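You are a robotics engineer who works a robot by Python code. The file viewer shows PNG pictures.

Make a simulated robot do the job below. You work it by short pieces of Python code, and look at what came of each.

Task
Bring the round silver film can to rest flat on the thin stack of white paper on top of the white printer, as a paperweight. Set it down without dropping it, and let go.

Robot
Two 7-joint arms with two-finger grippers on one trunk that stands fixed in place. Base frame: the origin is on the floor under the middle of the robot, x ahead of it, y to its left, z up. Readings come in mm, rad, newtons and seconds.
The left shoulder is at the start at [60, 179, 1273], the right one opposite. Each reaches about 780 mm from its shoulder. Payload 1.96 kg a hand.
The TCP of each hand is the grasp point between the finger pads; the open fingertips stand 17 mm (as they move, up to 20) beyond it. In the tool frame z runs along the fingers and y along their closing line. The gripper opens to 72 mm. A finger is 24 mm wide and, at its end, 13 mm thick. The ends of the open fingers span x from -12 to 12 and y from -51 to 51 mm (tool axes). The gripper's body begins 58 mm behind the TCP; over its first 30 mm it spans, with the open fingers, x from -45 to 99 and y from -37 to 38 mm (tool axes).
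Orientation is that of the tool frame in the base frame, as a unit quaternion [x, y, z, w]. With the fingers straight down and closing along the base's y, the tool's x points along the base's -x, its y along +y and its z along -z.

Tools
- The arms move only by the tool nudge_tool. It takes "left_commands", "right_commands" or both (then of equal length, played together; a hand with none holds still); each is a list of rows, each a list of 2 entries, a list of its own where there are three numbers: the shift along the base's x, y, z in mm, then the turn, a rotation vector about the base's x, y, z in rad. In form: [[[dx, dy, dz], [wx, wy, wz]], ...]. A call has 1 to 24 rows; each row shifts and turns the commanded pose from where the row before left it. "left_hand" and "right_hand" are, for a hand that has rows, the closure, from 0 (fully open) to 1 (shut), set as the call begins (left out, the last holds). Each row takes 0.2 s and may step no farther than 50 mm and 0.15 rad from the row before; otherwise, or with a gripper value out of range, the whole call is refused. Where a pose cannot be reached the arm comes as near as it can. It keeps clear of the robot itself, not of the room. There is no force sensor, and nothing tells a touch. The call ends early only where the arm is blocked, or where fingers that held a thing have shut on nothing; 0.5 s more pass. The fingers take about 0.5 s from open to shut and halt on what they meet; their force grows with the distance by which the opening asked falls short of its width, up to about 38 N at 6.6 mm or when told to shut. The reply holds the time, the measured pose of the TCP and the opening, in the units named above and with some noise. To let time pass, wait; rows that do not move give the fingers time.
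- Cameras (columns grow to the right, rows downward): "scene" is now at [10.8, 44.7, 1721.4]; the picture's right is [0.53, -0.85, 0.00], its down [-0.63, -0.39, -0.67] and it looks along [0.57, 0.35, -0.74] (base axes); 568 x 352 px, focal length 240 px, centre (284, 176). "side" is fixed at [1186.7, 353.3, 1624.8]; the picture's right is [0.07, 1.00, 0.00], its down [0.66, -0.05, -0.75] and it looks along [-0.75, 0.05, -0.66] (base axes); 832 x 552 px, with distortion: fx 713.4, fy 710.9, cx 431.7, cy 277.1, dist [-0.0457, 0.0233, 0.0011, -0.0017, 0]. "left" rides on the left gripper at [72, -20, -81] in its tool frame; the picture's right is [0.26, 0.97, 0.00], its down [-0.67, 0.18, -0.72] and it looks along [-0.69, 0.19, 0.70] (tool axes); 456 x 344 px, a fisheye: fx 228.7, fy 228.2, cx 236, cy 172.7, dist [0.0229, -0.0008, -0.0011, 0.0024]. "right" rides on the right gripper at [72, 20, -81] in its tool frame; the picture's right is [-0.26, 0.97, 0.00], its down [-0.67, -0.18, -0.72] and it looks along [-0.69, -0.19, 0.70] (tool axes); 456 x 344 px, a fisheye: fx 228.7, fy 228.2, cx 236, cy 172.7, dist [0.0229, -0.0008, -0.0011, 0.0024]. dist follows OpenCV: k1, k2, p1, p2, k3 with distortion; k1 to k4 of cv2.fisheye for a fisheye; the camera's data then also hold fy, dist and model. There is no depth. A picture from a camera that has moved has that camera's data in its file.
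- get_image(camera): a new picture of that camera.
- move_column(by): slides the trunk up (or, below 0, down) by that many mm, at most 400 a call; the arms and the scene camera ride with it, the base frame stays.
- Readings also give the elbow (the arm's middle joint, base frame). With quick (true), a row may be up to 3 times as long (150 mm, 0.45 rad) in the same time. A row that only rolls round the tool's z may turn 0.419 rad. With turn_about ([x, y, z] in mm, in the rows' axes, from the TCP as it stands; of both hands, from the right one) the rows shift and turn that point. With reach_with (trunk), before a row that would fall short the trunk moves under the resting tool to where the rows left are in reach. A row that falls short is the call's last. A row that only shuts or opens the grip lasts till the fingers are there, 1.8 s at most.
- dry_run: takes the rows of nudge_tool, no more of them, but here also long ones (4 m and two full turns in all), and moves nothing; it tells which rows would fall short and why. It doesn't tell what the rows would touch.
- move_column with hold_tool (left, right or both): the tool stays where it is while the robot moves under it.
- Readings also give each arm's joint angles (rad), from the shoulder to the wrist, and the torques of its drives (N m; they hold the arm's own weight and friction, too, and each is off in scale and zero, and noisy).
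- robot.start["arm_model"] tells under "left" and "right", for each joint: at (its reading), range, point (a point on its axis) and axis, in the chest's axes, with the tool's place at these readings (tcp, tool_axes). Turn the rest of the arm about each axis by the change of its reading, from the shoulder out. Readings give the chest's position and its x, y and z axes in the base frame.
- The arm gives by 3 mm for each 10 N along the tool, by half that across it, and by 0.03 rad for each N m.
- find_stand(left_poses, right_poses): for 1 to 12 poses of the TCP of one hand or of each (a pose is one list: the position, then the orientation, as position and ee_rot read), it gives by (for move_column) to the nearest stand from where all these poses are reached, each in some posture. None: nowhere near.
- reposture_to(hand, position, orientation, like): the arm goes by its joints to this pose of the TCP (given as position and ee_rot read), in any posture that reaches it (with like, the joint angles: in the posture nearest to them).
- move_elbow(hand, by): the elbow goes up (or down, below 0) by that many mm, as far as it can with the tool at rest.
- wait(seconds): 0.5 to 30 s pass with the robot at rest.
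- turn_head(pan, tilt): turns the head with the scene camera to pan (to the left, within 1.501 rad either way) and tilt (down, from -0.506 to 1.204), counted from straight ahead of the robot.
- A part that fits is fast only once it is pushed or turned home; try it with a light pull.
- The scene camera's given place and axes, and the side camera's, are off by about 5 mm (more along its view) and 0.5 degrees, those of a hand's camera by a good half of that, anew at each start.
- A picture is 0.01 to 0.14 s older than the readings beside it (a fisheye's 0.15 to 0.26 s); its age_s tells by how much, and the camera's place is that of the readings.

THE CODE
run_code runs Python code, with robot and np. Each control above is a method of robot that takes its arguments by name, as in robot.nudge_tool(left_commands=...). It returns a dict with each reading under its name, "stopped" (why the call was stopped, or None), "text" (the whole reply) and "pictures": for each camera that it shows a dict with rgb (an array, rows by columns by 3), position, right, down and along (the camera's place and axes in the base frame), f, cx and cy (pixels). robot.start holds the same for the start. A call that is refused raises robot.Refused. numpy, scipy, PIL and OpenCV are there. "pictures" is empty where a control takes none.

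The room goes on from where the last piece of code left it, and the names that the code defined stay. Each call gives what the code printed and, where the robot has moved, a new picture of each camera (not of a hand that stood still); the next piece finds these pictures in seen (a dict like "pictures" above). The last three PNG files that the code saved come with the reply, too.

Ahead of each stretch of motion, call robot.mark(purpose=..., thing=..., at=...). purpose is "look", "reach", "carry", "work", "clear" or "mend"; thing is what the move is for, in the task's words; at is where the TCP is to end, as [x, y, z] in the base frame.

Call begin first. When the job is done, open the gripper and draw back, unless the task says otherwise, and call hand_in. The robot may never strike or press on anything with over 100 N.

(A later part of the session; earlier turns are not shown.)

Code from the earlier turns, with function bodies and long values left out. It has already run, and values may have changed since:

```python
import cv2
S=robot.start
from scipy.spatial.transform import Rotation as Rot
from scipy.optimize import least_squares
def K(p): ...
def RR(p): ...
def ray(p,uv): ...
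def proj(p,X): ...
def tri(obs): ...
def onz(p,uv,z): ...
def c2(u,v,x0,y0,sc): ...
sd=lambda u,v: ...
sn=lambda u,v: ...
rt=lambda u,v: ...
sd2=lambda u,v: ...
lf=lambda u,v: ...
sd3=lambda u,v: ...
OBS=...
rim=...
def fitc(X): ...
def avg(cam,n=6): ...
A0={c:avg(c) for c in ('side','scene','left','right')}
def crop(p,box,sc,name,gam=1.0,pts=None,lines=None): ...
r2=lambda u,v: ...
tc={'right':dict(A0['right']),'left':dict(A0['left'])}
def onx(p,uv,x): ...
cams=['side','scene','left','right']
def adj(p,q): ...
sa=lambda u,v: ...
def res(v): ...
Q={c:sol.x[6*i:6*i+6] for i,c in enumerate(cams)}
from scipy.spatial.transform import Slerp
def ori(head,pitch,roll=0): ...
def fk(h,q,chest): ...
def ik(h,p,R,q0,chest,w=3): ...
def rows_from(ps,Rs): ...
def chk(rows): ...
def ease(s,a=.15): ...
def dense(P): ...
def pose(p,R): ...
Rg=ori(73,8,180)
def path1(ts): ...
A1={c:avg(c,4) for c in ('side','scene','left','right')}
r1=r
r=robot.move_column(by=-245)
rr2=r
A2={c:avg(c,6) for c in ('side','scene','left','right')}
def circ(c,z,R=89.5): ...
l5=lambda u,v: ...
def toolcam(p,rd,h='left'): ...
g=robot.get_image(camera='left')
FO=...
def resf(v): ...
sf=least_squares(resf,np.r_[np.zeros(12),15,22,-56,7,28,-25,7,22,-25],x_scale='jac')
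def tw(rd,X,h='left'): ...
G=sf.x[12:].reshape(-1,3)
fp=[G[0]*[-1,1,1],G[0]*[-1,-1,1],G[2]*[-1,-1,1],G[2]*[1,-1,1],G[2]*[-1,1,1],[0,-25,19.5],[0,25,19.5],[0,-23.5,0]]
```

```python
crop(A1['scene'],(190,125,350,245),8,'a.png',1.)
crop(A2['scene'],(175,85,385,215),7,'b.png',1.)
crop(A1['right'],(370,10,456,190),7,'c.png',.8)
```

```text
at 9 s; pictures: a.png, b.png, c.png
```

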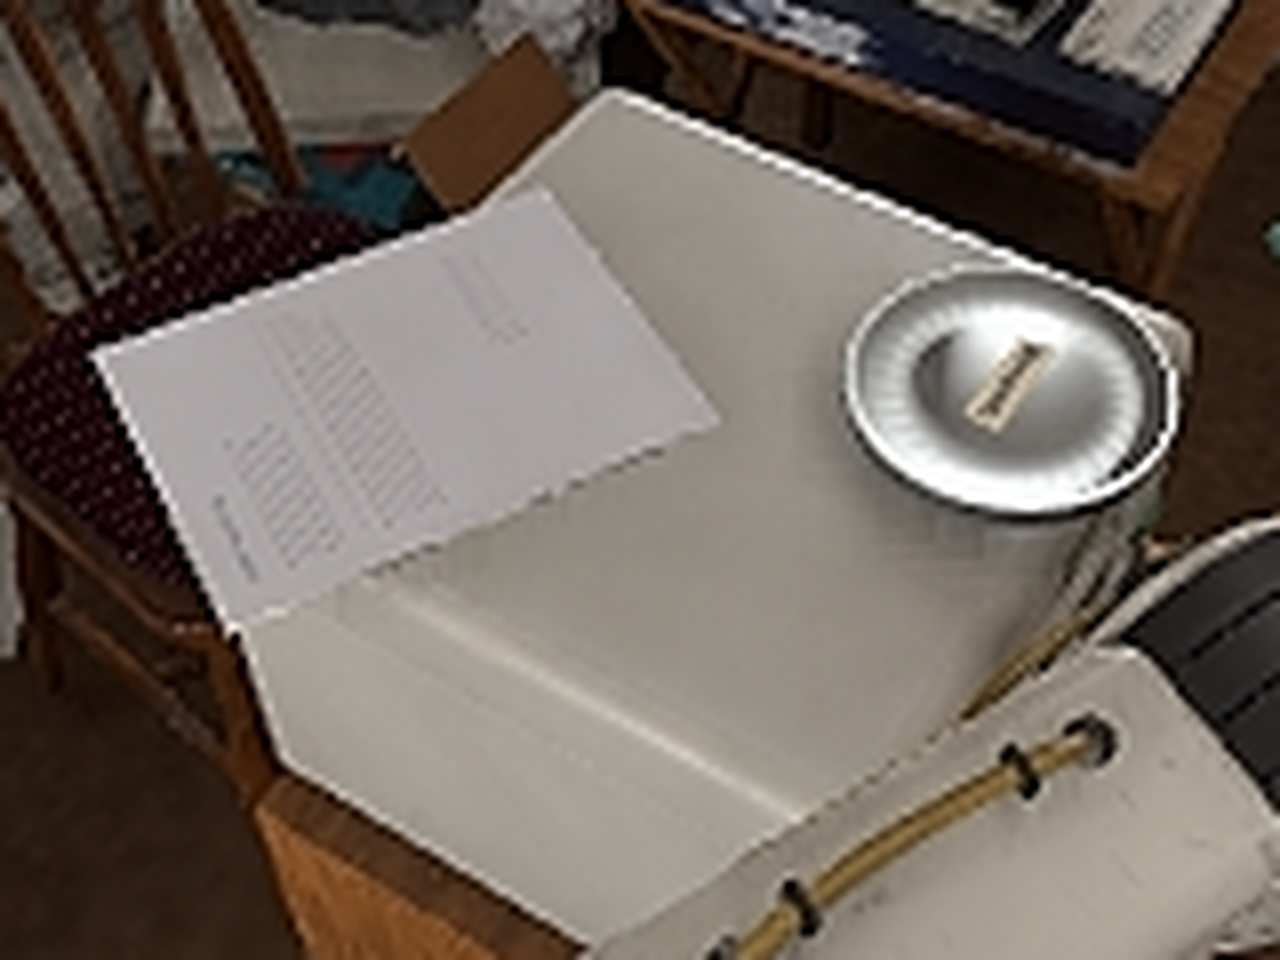

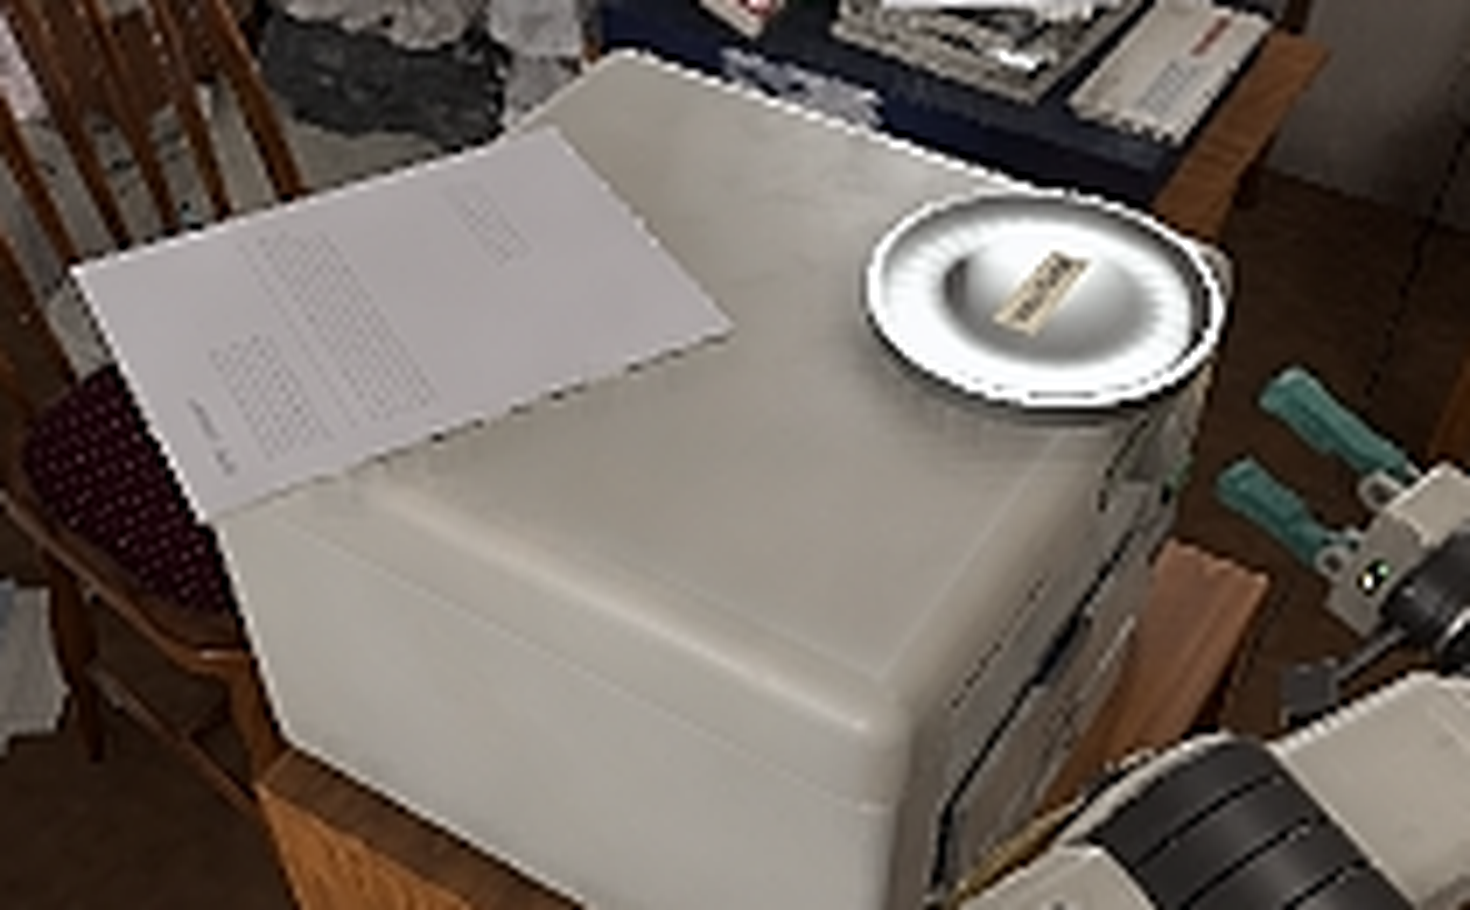

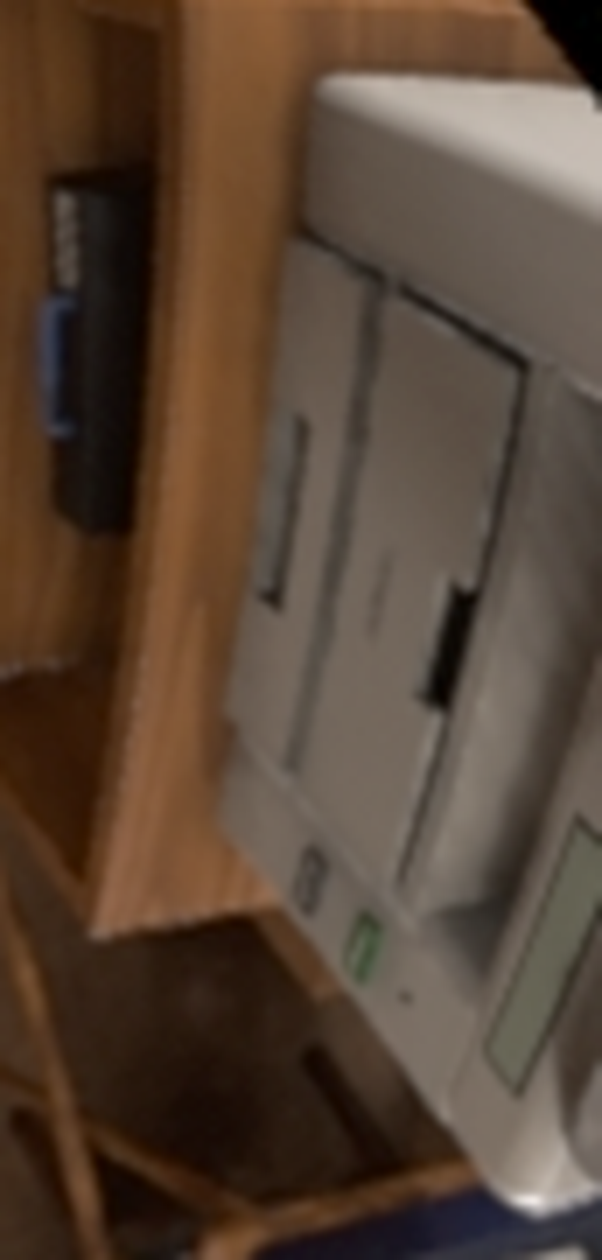

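```python
s1=lambda u,v:c2(u,v,190,125,8); s2=lambda u,v:c2(u,v,175,85,7); rt1=lambda u,v:c2(u,v,370,10,7); l1_=lambda u,v:c2(u,v,0,0,7)
d2=lambda u,v:c2(u,v,140,340,8); d1=lambda u,v:c2(u,v,70,180,8)
AA=[A0,A1,A2]; RD=[S,r1,rr2]
def adjc(p,q):
    M=RR(p).T; return adj(p,np.r_[M@q[:3],M@q[3:]])
O={k:[(0,c,uv) for c,uv in OBS[k]] for k in ['pA','pB','pC','pD','l1','l2','l3','l4','cab','cab2']}
O['pA']+=[(1,'scene',s1(722,422)),(2,'scene',s2(737,329))]
O['pB']+=[(1,'scene',s1(227,635)),(2,'scene',s2(204,525))]
O['pC']+=[(1,'scene',s1(88,354)),(2,'scene',s2(69,269))]
O['pD']+=[(1,'scene',s1(543,186)),(2,'scene',s2(551,125))]
O['l1']+=[(2,'scene',s2(1022,338))];O['l2']+=[(2,'scene',s2(991,322)),(1,'left',l1_(73,252))]
O['l3']+=[(2,'scene',s2(1059,250)),(1,'left',l1_(170,480))];O['l4']+=[(2,'scene',s2(1089,263)),(1,'left',l1_(110,567))]
O['cab2']+=[(2,'scene',s2(1269,578)),(1,'right',rt1(91,940)),(2,'right',c2(676,247,300,150,6))]
O['lcd1']=[(2,'left',l5(123,177)),(1,'right',rt1(578,814))]
O['lcd2']=[(2,'left',l5(176,724)),(1,'right',rt1(484,1047))]
O['green']=[(2,'left',(62,149.5)),(1,'right',rt1(364,947)),(2,'scene',s2(1176,476))]
KS=list(O)
X0=np.array([tri([(AA[i][c],uv) for i,c,uv in O[k]])[0] for k in KS])
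# tool points seen by fixed cams: (epoch,cam,hand,geom,sign,uv)
TO=[(2,'side','left',0,(-1,1),d2(229,381)),(2,'side','left',0,(-1,-1),d2(351,598)),(2,'side','left',2,(1,-1),d2(567,523)),(2,'side','left',2,(-1,-1),d2(526,596)),
(1,'side','left',0,(-1,1),d1(298,335)),(1,'side','left',0,(-1,-1),d1(463,659)),(1,'side','left',2,(1,-1),d1(727,575)),(1,'side','left',2,(-1,-1),d1(670,653)),
(0,'side','left',0,(-1,-1),sa(298,377)),(0,'side','left',0,(-1,1),sa(680,368)),(0,'side','right',0,(-1,1),sd3(250,360)),
(2,'scene','left',0,(1,1),s2(1380,493)),(2,'scene','left',0,(1,-1),s2(1332,564))]
FO2=[(2 if i==2 else 0,c,c,i,sg,uv) for c,i,sg,uv in FO]
def unpack(v): return {c:v[6*i:6*i+6] for i,c in enumerate(cams)},v[24:33].reshape(3,3),v[33:45].reshape(4,3),v[45:].reshape(-1,3)
def res2(v):
    Qc,Gm,dT,X=unpack(v); r=[]
    for i,c in enumerate(cams):
        sg=1 if i<2 else .55; r+=list(Qc[c][:3]/(np.array([4,4,6])*sg))+list(Qc[c][3:]/(.006*sg))
    Cc=[{c:adjc(A[c],Qc[c]) for c in cams} for A in AA]
    for k,x in zip(KS,X):
        for i,c,uv in O[k]: r+=list((proj(Cc[i][c],x)[0]-uv)/.6)
    r+=list((X[:4,2]-X[:4,2].mean())/.5)+list((X[4:8,2]-X[4:8,2].mean())/.3)+list(dT.ravel()/.7)
    for i,c,h,gi,sg,uv in TO+FO2:
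        x=tw(RD[i],Gm[gi]*[sg[0],sg[1],1],h)+dT[i if h=='left' else 3]
        r+=list((proj(Cc[i][c],x)[0]-uv)/.7)
    return np.array(r)
s2_=least_squares(res2,np.r_[np.zeros(24),G.ravel(),np.zeros(12),X0.ravel()],x_scale='jac',loss='soft_l1')
Qc,Gm,dT,X=unpack(s2_.x); XB=dict(zip(KS,X))
print(s2_.cost,len(s2_.fun),Qc,Gm,dT,sep='\n')
for k in KS: print(k,XB[k].round(1))
print([round(np.linalg.norm(XB[a]-XB[b]),1) for a,b in(('pA','pB'),('pB','pC'),('pC','pD'),('pD','pA'))])
cal=lambda p,c:adjc(p,Qc[c])
cc=X[4:8].mean(0); print(cc, fitc(onz(cal(A0['side'],'side'),rim,cc[2]-3)))
L=[circ(cc,cc[2]-.5),circ(cc,cc[2]-16)]
crop(cal(A2['left'],'left'),(100,0,380,220),5,'a.png',.8,lines=L)
crop(cal(A2['side'],'side'),(240,350,440,520),6,'b.png',.8,lines=L)
```

```text
65.74869244647292
206
{'side': array([-0.911,  2.387, -4.271,  0.004, -0.003, -0.002]), 'scene': array([ -0.87 ,  -1.003, -11.811,  -0.01 ,   0.014,  -0.003]), 'left': array([ 0.535, -0.417, -1.586,  0.001,  0.001, -0.001]), 'right': array([-1.28 , -2.591,  1.526, -0.   , -0.006,  0.001])}
[[  8.852  25.234 -50.016]
 [  7.542  29.243 -20.822]
 [  7.013  22.818 -19.933]]
[[-0.45   0.002 -0.039]
 [-0.133  0.102  0.114]
 [ 0.007 -0.622  1.362]
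 [ 0.958 -0.603 -0.256]]
pA [583.7 403.8 948.5]
pB [335.7 535.1 948.2]
pC [439.  726.2 948.4]
pD [685.4 595.5 948.5]
l1 [645.2 268.5 960.4]
l2 [647.8 290.6 960.5]
l3 [716.  290.5 960.5]
l4 [715.7 268.4 960.4]
cab [366.7 155.2 663.5]
cab2 [877.5 152.4 642.6]
lcd1 [626.7 222.2 882.7]
lcd2 [744.4 208.3 887.2]
green [768.  208.5 793.9]
[np.float64(280.6), np.float64(217.2), np.float64(278.9), np.float64(217.0)]
[681.165 279.502 960.482] (array([679.1, 278.7,  90. ]), array([ 0.1,  0.1,  1.1,  2. ,  1.3,  0.7, -1.3, -3.4, -1.8,  0.9,  1.6,  1.5,  2.4,  0.2, -1. , -1.4, -1.6, -1.5]))
at 9 s; pictures: a.png, b.png
```

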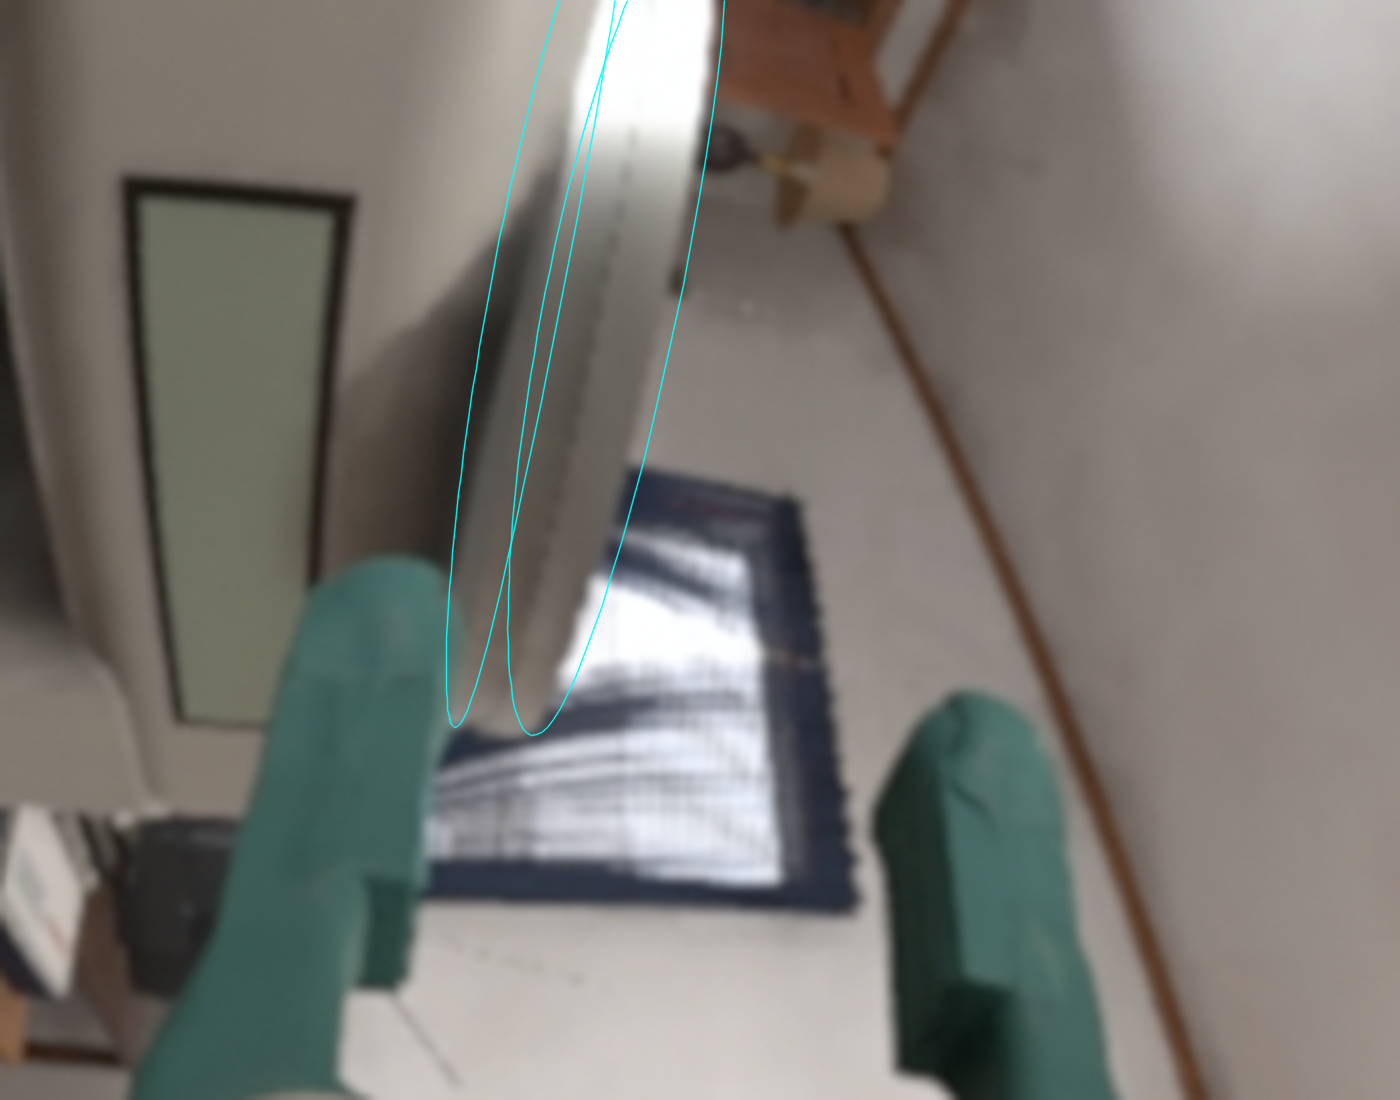

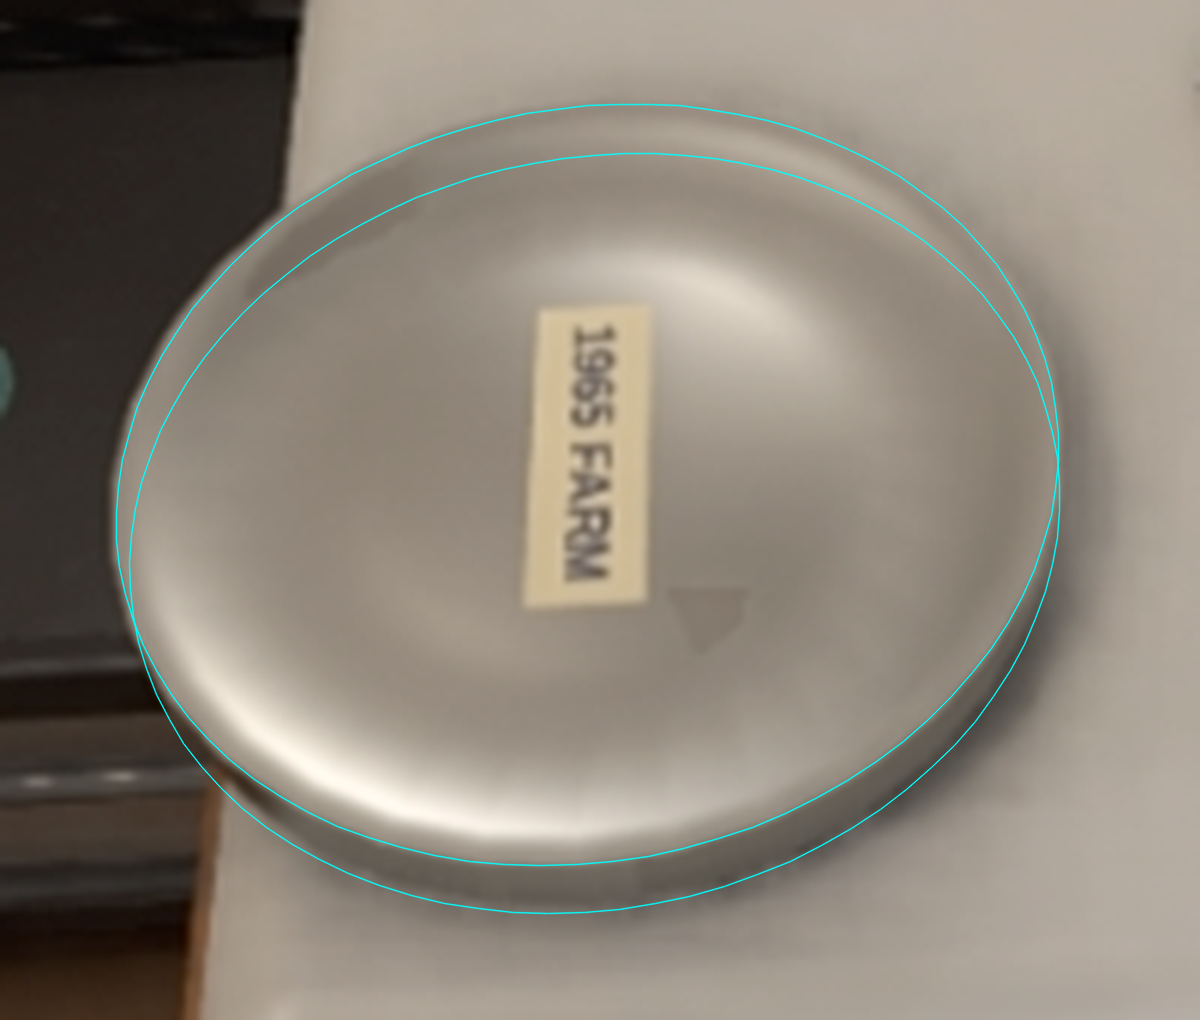

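```python
ZT=944.5
def sil(p,uvs,ax):
    X=onz(p,uvs,ZT); sl=(p['position'][ax]-X[:,ax])/(p['position'][2]-ZT); return np.c_[X.round(1),sl]
cs=cal(A0['side'],'side'); cl0=cal(A0['left'],'left'); cl2=cal(A2['left'],'left')
print(sil(cs,[sd(313,20),sd(288,260),sd(235,750),sd(219,930),(297,300)],1))
print(sil(cl0,[lf(101,450),lf(106,580),lf(117,690)],1))
print(sil(cs,[(320,282.5),sd2(10,233),sd2(275,221)],0))
print(sil(cs,[sd2(800,665),sd2(872,878),(654,488)],1))
print('base corner',tri([(cal(A0['scene'],'scene'),sn(448,845)),(cal(A0['right'],'right'),rt(114,42)),(cl0,lf(272,205)),(cal(A1['right'],'right'),rt1(320,80))]))
print('seam corner',tri([(cal(A2['scene'],'scene'),s2(880,805)),(cal(A0['right'],'right'),rt(290,120)),(cal(A0['scene'],'scene'),sn(462,705))]))
print(onz(cl0,[lf(290,205),lf(820,340)],660), onz(cal(A0['right'],'right'),[rt(200,25),rt(500,8),rt(780,18)],660))
tl=toolcam(cl2,rr2); tl['position']=tl['position']-Rot.from_quat(rr2['left_ee_rot']).inv().apply(dT[2]); print(tl['position'])
print('upper',onx(tl,[l5(962,980),l5(950,860),l5(940,760)],7).round(1))
print('upper far',onx(tl,[l5(897,1068),l5(890,900)],-7).round(1),onx(tl,[l5(874,825)],-11).round(1))
print('lower',onx(tl,[l5(420,880),l5(436,780),l5(451,690),l5(460,630),l5(453,590),l5(430,562),l5(390,555),l5(340,570),l5(308,600),l5(280,690)],8).round(1))
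```

```text
[[513.7   212.6   944.5     0.205]
 [597.6   212.8   944.5     0.204]
 [738.9   212.6   944.5     0.205]
 [783.    213.2   944.5     0.204]
 [447.7   214.2   944.5     0.202]]
[[431.9   214.5   944.5     0.425]
 [510.    213.5   944.5     0.429]
 [591.9   214.1   944.5     0.427]]
[[412.6   244.7   944.5     1.143]
 [412.8   392.1   944.5     1.143]
 [412.9   488.9   944.5     1.143]]
[[633.8   624.5   944.5    -0.4  ]
 [714.3   624.2   944.5    -0.399]
 [779.2   623.9   944.5    -0.399]]
base corner (array([404.1, 217.5, 657.2]), [array([-0.3,  0.2]), array([ 0.4, -0.6]), array([-0.6,  1. ]), array([-0.5, -0.1])])
seam corner (array([407.6, 217.7, 878.2]), [array([0. , 0.3]), array([0.9, 0.2]), array([0.2, 0.1])])
[[397.82  232.022 660.   ]
 [397.819 621.742 660.   ]] [[402.135 259.194 660.   ]
 [403.026 424.453 660.   ]
 [402.851 618.408 660.   ]]
[ 72.93  -20.154 -79.488]
upper [[  7.   22.8 -20.1]
 [  7.   24.2  -5.4]
 [  7.   25.9   9.6]]
upper far [[ -7.   22.8 -19.9]
 [ -7.   25.    2. ]] [[-11.   26.8  18.2]]
lower [[  8.  -22.8 -20.8]
 [  8.  -23.3  -9.5]
 [  8.  -23.9   2.7]
 [  8.  -24.5  12.2]
 [  8.  -26.3  18.9]
 [  8.  -29.4  23.3]
 [  8.  -33.7  23.1]
 [  8.  -38.   18.6]
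 [  8.  -39.8  12.3]
 [  8.  -38.7  -1.9]]
at 9 s; pictures: none, as the robot has not moved
```

```python
CAMT=np.array([72.8,-20.05,-79.6]); 
RCT=np.mean([Rot.from_quat(rd['left_ee_rot']).as_matrix().T@RR(A['left']).T for A,rd in zip(AA,RD)],0)
CAMT=np.mean([toolcam(A['left'],rd)['position'] for A,rd in zip(AA,RD)],0); print(CAMT)
def state(pl):
    R=Rot.from_matrix(RR(pl).T@RCT.T); return pl['position']-R.apply(CAMT),R
pc,Rc=state(avg('left',10)); print(pc,(Rc*Rg.inv()).as_rotvec())
cmd={'p':pc.copy(),'R':Rg}
def plan(p,R,n,a=.3):
    e=ease(np.linspace(0,1,n+1),a); P=cmd['p']+e[:,None]*(np.array(p,float)-cmd['p'])
    return rows_from(P,Slerp([0,1],Rot.concatenate([cmd['R'],R]))(np.clip(e,0,1)))
def rep(r):
    print('stopped',r['stopped'],'pos',r['left_position'],'cmd',cmd['p'].round(1),'rot err',(Rot.from_quat(r['left_ee_rot'])*cmd['R'].inv()).as_rotvec(),'w',r['left_grip_width'])
    print(' q',r['left_joint angles'],'tq',r['left_joint torques'],'chest',r['chest position'])
def go(p,R,n,hand=None):
    rows=plan(p,R,n); kw={} if hand is None else {'left_hand':hand}
    r=robot.nudge_tool(left_commands=rows,**kw); cmd['p']=np.array(p,float); cmd['R']=R; rep(r); return r
Rg=ori(73,11,180); pg=np.array([664,184,949.5]); hv=np.array([np.cos(np.radians(73)),np.sin(np.radians(73)),0])
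for p in (pg-22*hv,pg): print(ik('left',p,Rg,np.array(rr2['left_joint angles']),np.array(rr2['chest position'])))
t=robot.dry_run(left_commands=plan(pg-22*hv,Rg,5)+[[list(22*hv),[0,0,0]]])['text']; print(t)
if 'every row' in t:
    robot.mark(purpose="reach",thing="round silver film can",at=[float(v) for v in pg])
    r=go(pg-22*hv,Rg,6,hand=0.63)
    A3={c:avg(c,8) for c in ('side','left')}; print(state(A3['left'])[0])
    cc=np.array([680,279]); L=[circ(cc,959.5,88),circ(cc,944.5,87)]
    crop(cal(A3['left'],'left'),(120,40,340,230),6,'a.png',.8,lines=L)
    crop(cal(A3['side'],'side'),(180,350,340,490),7,'b.png',.8)
```

```text
[ 72.346 -19.618 -79.568]
[631.832 133.227 957.178] [ 0.001  0.003 -0.   ]
(array([-0.372,  1.568, -0.181,  0.38 ,  1.588, -1.642, -2.778]), np.float64(0.29300917370691726))
(array([-0.337,  1.56 , -0.188,  0.396,  1.582, -1.606, -2.764]), np.float64(0.25119167332036396))
every row is in reach
stopped None pos [656.2, 164.6, 948.9] cmd [657.6 163.  949.5] rot err [ 0.002  0.    -0.003] w 26.7
 q [-0.38, 1.538, -0.173, 0.435, 1.583, -1.646, -2.751] tq [-0.1, -17.91, -1.76, -5.63, -1.2, -0.36, 0.05] chest [2.0, -0.8, 1028.1]
[656.508 162.347 948.047]
at 11 s; pictures: scene, left, side, a.png, b.png
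```

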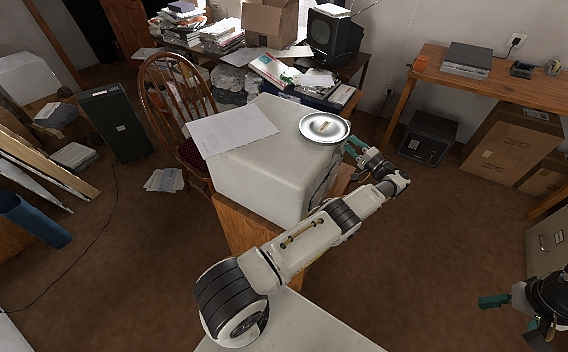

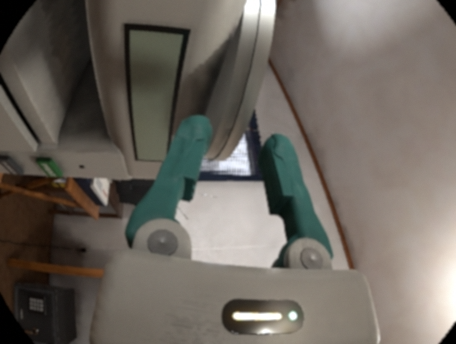

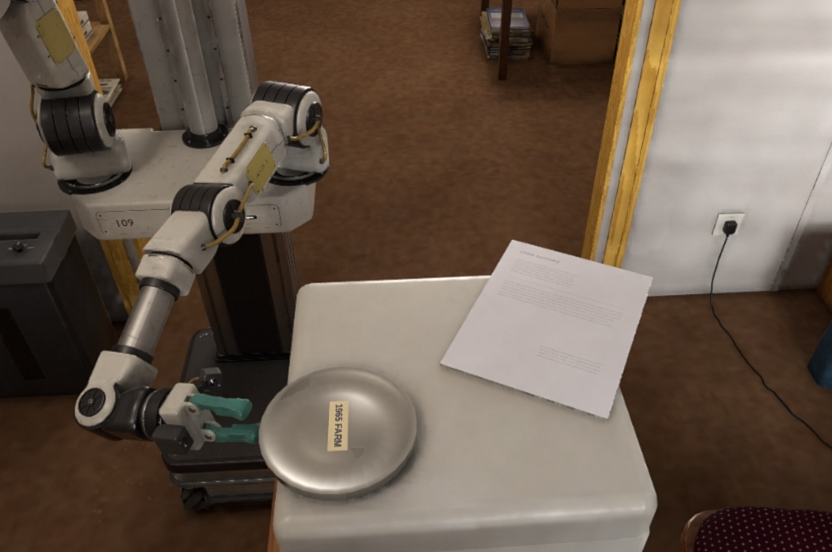

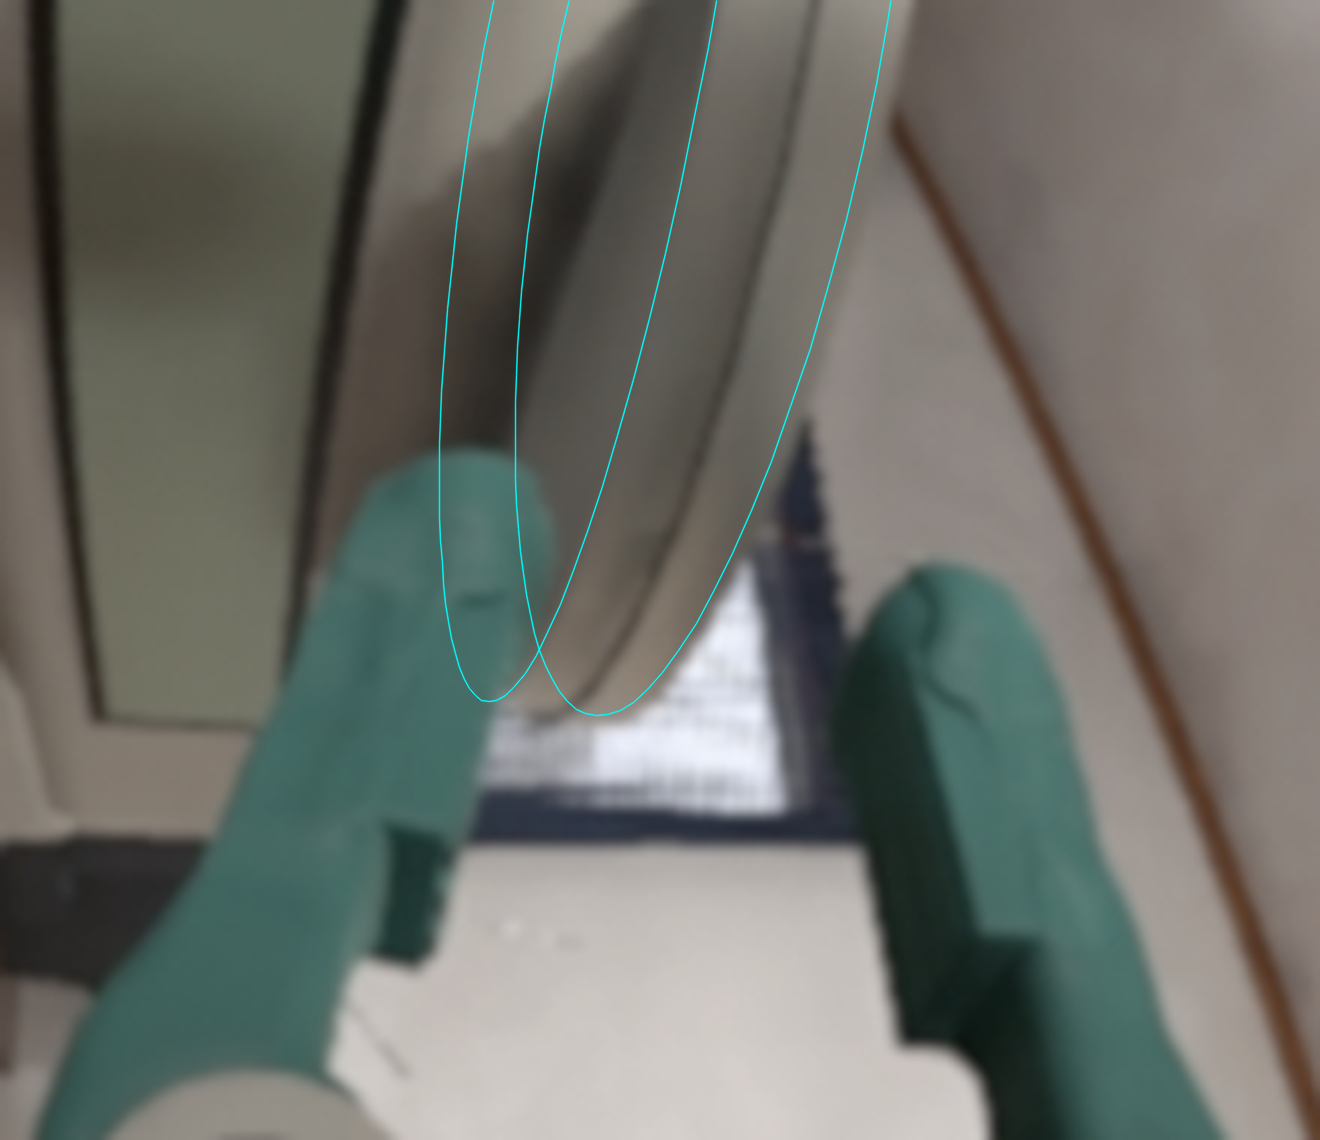

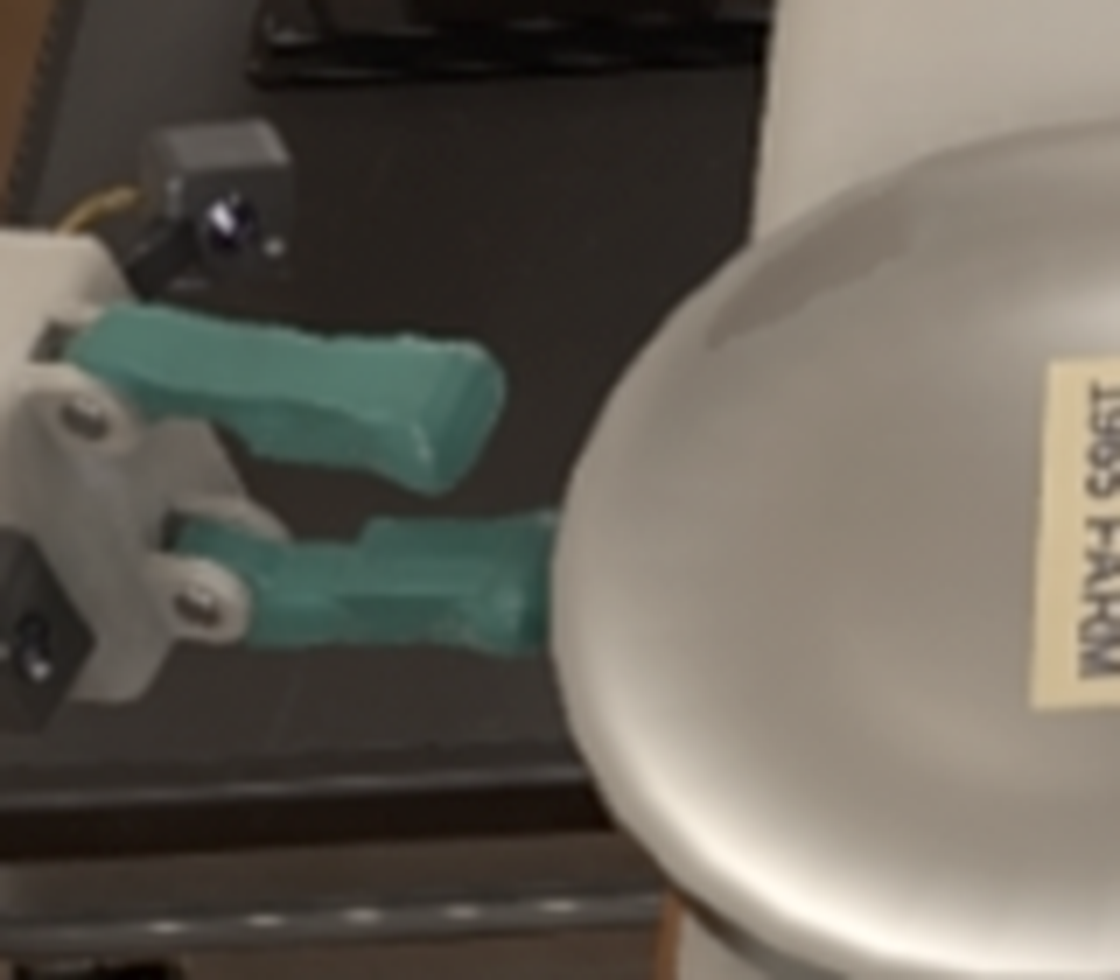

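```python
print(tri([(cl2,l5(123,177)),(cal(A3['left'],'left'),(123.5,23))]),tri([(cl2,l5(356,197)),(cal(A3['left'],'left'),(190.5,29))]))
r=go(pg+[0,0.5,1.7],Rg,4)
A4={c:avg(c,6) for c in ('side','left')}; print(state(A4['left'])[0]); tq_free=r['left_joint torques']
Z=[[0,0,0],[0,0,0]]
r=robot.nudge_tool(left_commands=[Z],left_hand=1.0); rep(r)
A5={c:avg(c,6) for c in ('side','left')}; print(state(A5['left'])[0])
L=[circ(cc,960,89.5),circ(cc,944.5,88)]
crop(cal(A4['left'],'left'),(120,40,340,230),5,'a.png',.7,lines=L)
crop(cal(A5['left'],'left'),(120,40,340,230),5,'b.png',.7,lines=L)
crop(cal(A5['side'],'side'),(180,350,440,510),5,'c.png',.8,lines=L[:1])
```

```text
(array([604.2, 185.7, 894.6]), [array([0.8, 0.8]), array([-1.2, -1.1])]) (array([605.9, 188.6, 918.2]), [array([0.1, 0.5]), array([-0.2, -0.8])])
stopped None pos [663.3, 185.9, 949.6] cmd [664.  184.5 951.2] rot err [ 0.002  0.    -0.003] w 26.7
 q [-0.346, 1.513, -0.176, 0.476, 1.571, -1.609, -2.728] tq [0.57, -17.18, -1.71, -6.08, -1.2, -0.37, -0.01] chest [2.1, -0.8, 1028.1]
[663.533 184.52  950.363]
stopped None pos [663.4, 186.1, 949.7] cmd [664.  184.5 951.2] rot err [ 0.003  0.003 -0.002] w 0.1
 q [-0.346, 1.515, -0.178, 0.475, 1.571, -1.609, -2.73] tq [0.0, -17.81, -1.73, -6.03, -1.09, -0.44, 0.01] chest [2.0, -0.8, 1028.1]
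[663.652 184.713 950.323]
at 13 s; pictures: scene, left, side, a.png, b.png, c.png
```

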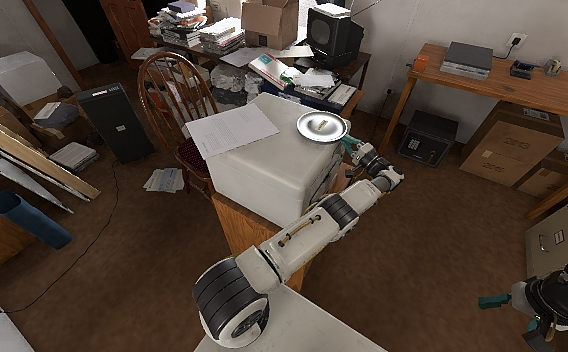

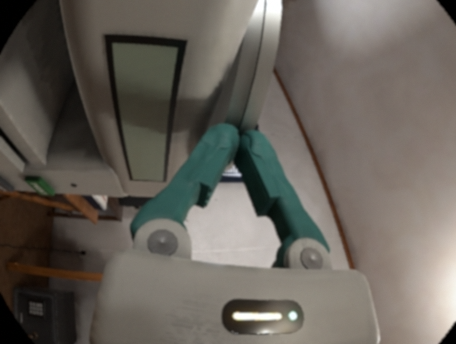

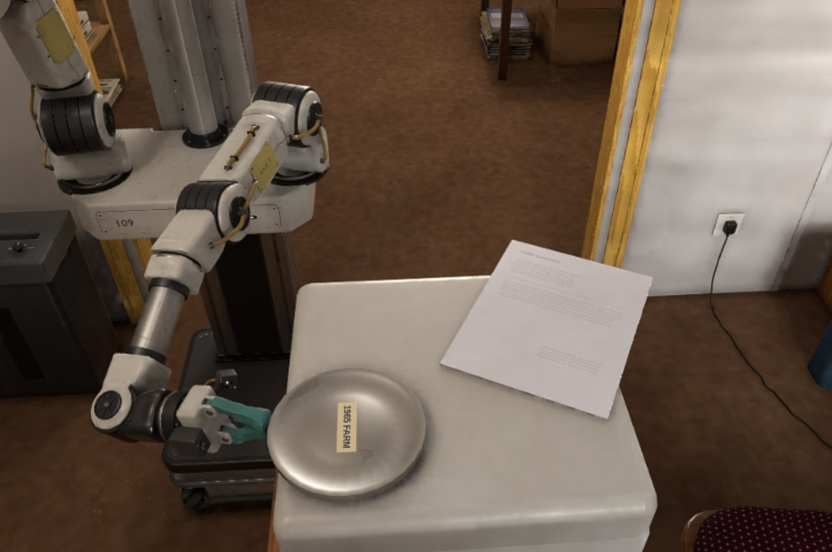

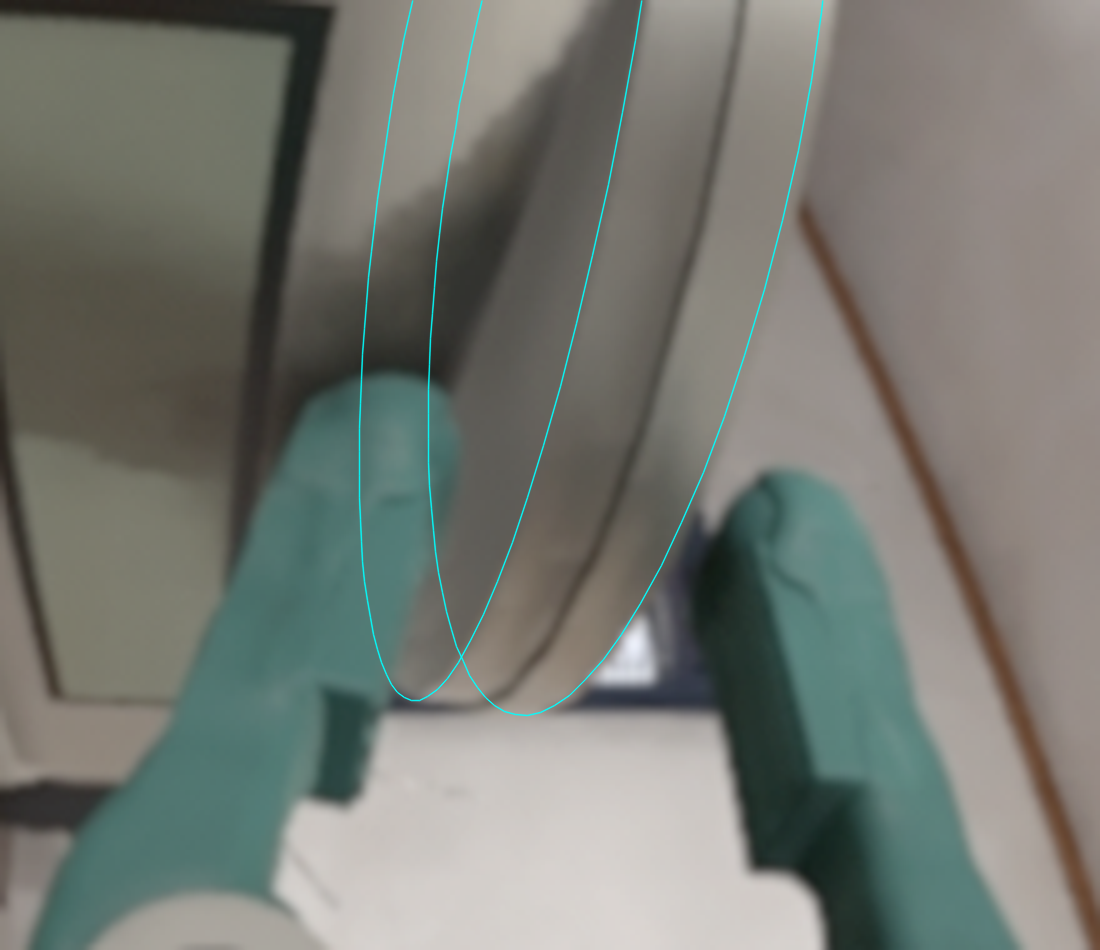

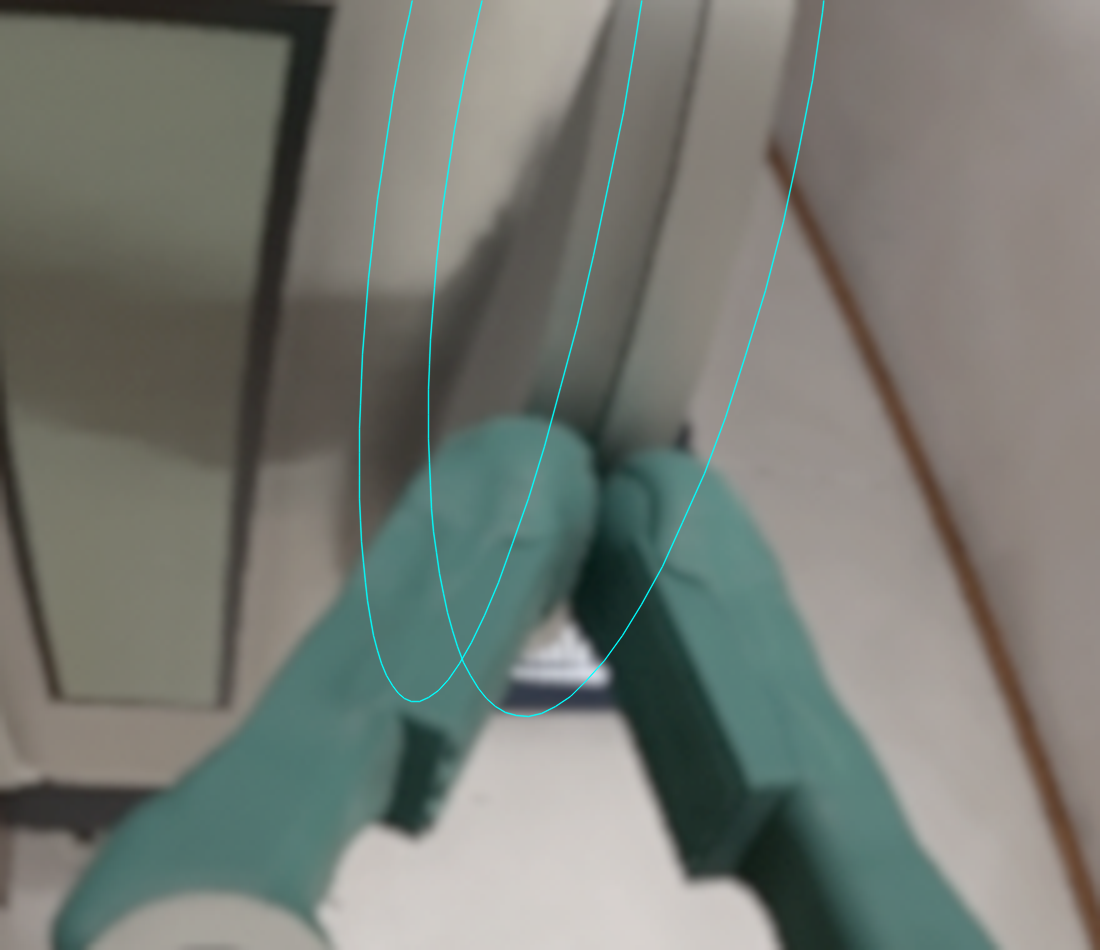

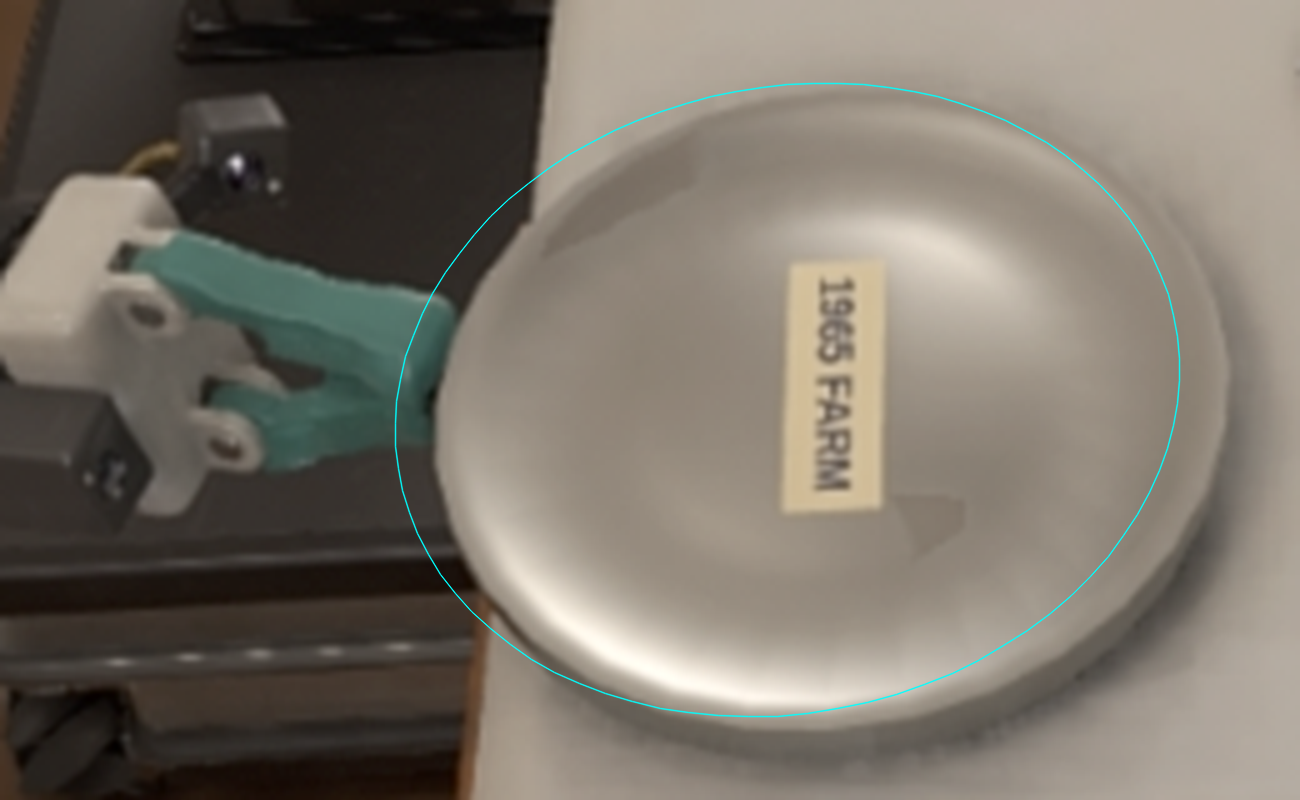

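```python
def label(p,z=960.4,box=None):
    a=p['rgb'].astype(int); m=((a[...,0]-a[...,2]>38)&(a[...,0]>150)&(a[...,1]-a[...,2]>25)&(a[...,2]>100)).astype(np.uint8)
    mm=np.zeros_like(m); b=box or (250,200,700,520); mm[b[1]:b[3],b[0]:b[2]]=1; m=cv2.morphologyEx(m*mm,cv2.MORPH_CLOSE,np.ones((5,5),np.uint8))
    cn=max(cv2.findContours(m,cv2.RETR_EXTERNAL,cv2.CHAIN_APPROX_NONE)[0],key=cv2.contourArea)
    X=onz(cal(p,'side'),cn.reshape(-1,2),z)[:,:2].astype(np.float32); M=cv2.moments(X)
    return np.array([M['m10'],M['m01']])/M['m00'],cv2.minAreaRect(X)[1:]
for A in (A0,A3,A4,A5): print(label(A['side']))
def tws(A,X): p,R=state(A['left']); return p+R.apply(np.array(X,float))
for A,nm,w in ((A4,'a.png',26.7),(A5,'b.png',0)):
    y=w/2+6.5
    Ls=[tws(A,[[-12,sg*y,0],[-12,sg*y,20],[12,sg*y,20],[12,sg*y,0]]) for sg in (1,-1)]
    c=label(A['side'])[0]
    crop(cal(A['side'],'side'),(200,385,310,465),12,nm,.7,lines=Ls+[circ(c,960,90),circ(c,944.5,88)],pts=tws(A,[Gm[0]*[-1,1,1],Gm[0]*[-1,-1,1]]))
c=label(A5['side'])[0]
Ls=[tws(A5,[[-12,sg*6.5,0],[-12,sg*6.5,20],[12,sg*6.5,20],[12,sg*6.5,0]]) for sg in (1,-1)]
crop(cal(A5['left'],'left'),(160,0,320,200),6,'c.png',.6,lines=Ls+[circ(c,960,90),circ(c,944.5,88)])
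```

```text
(array([680.701, 279.448]), ((22.73825454711914, 70.75631713867188), 89.84889221191406))
(array([680.734, 279.455]), ((22.861682891845703, 71.15365600585938), 89.90969848632812))
(array([680.674, 279.457]), ((22.83352279663086, 70.84835815429688), 89.90969848632812))
(array([683.326, 289.195]), ((71.28376007080078, 22.626665115356445), 0.5446250438690186))
at 13 s; pictures: a.png, b.png, c.png
```

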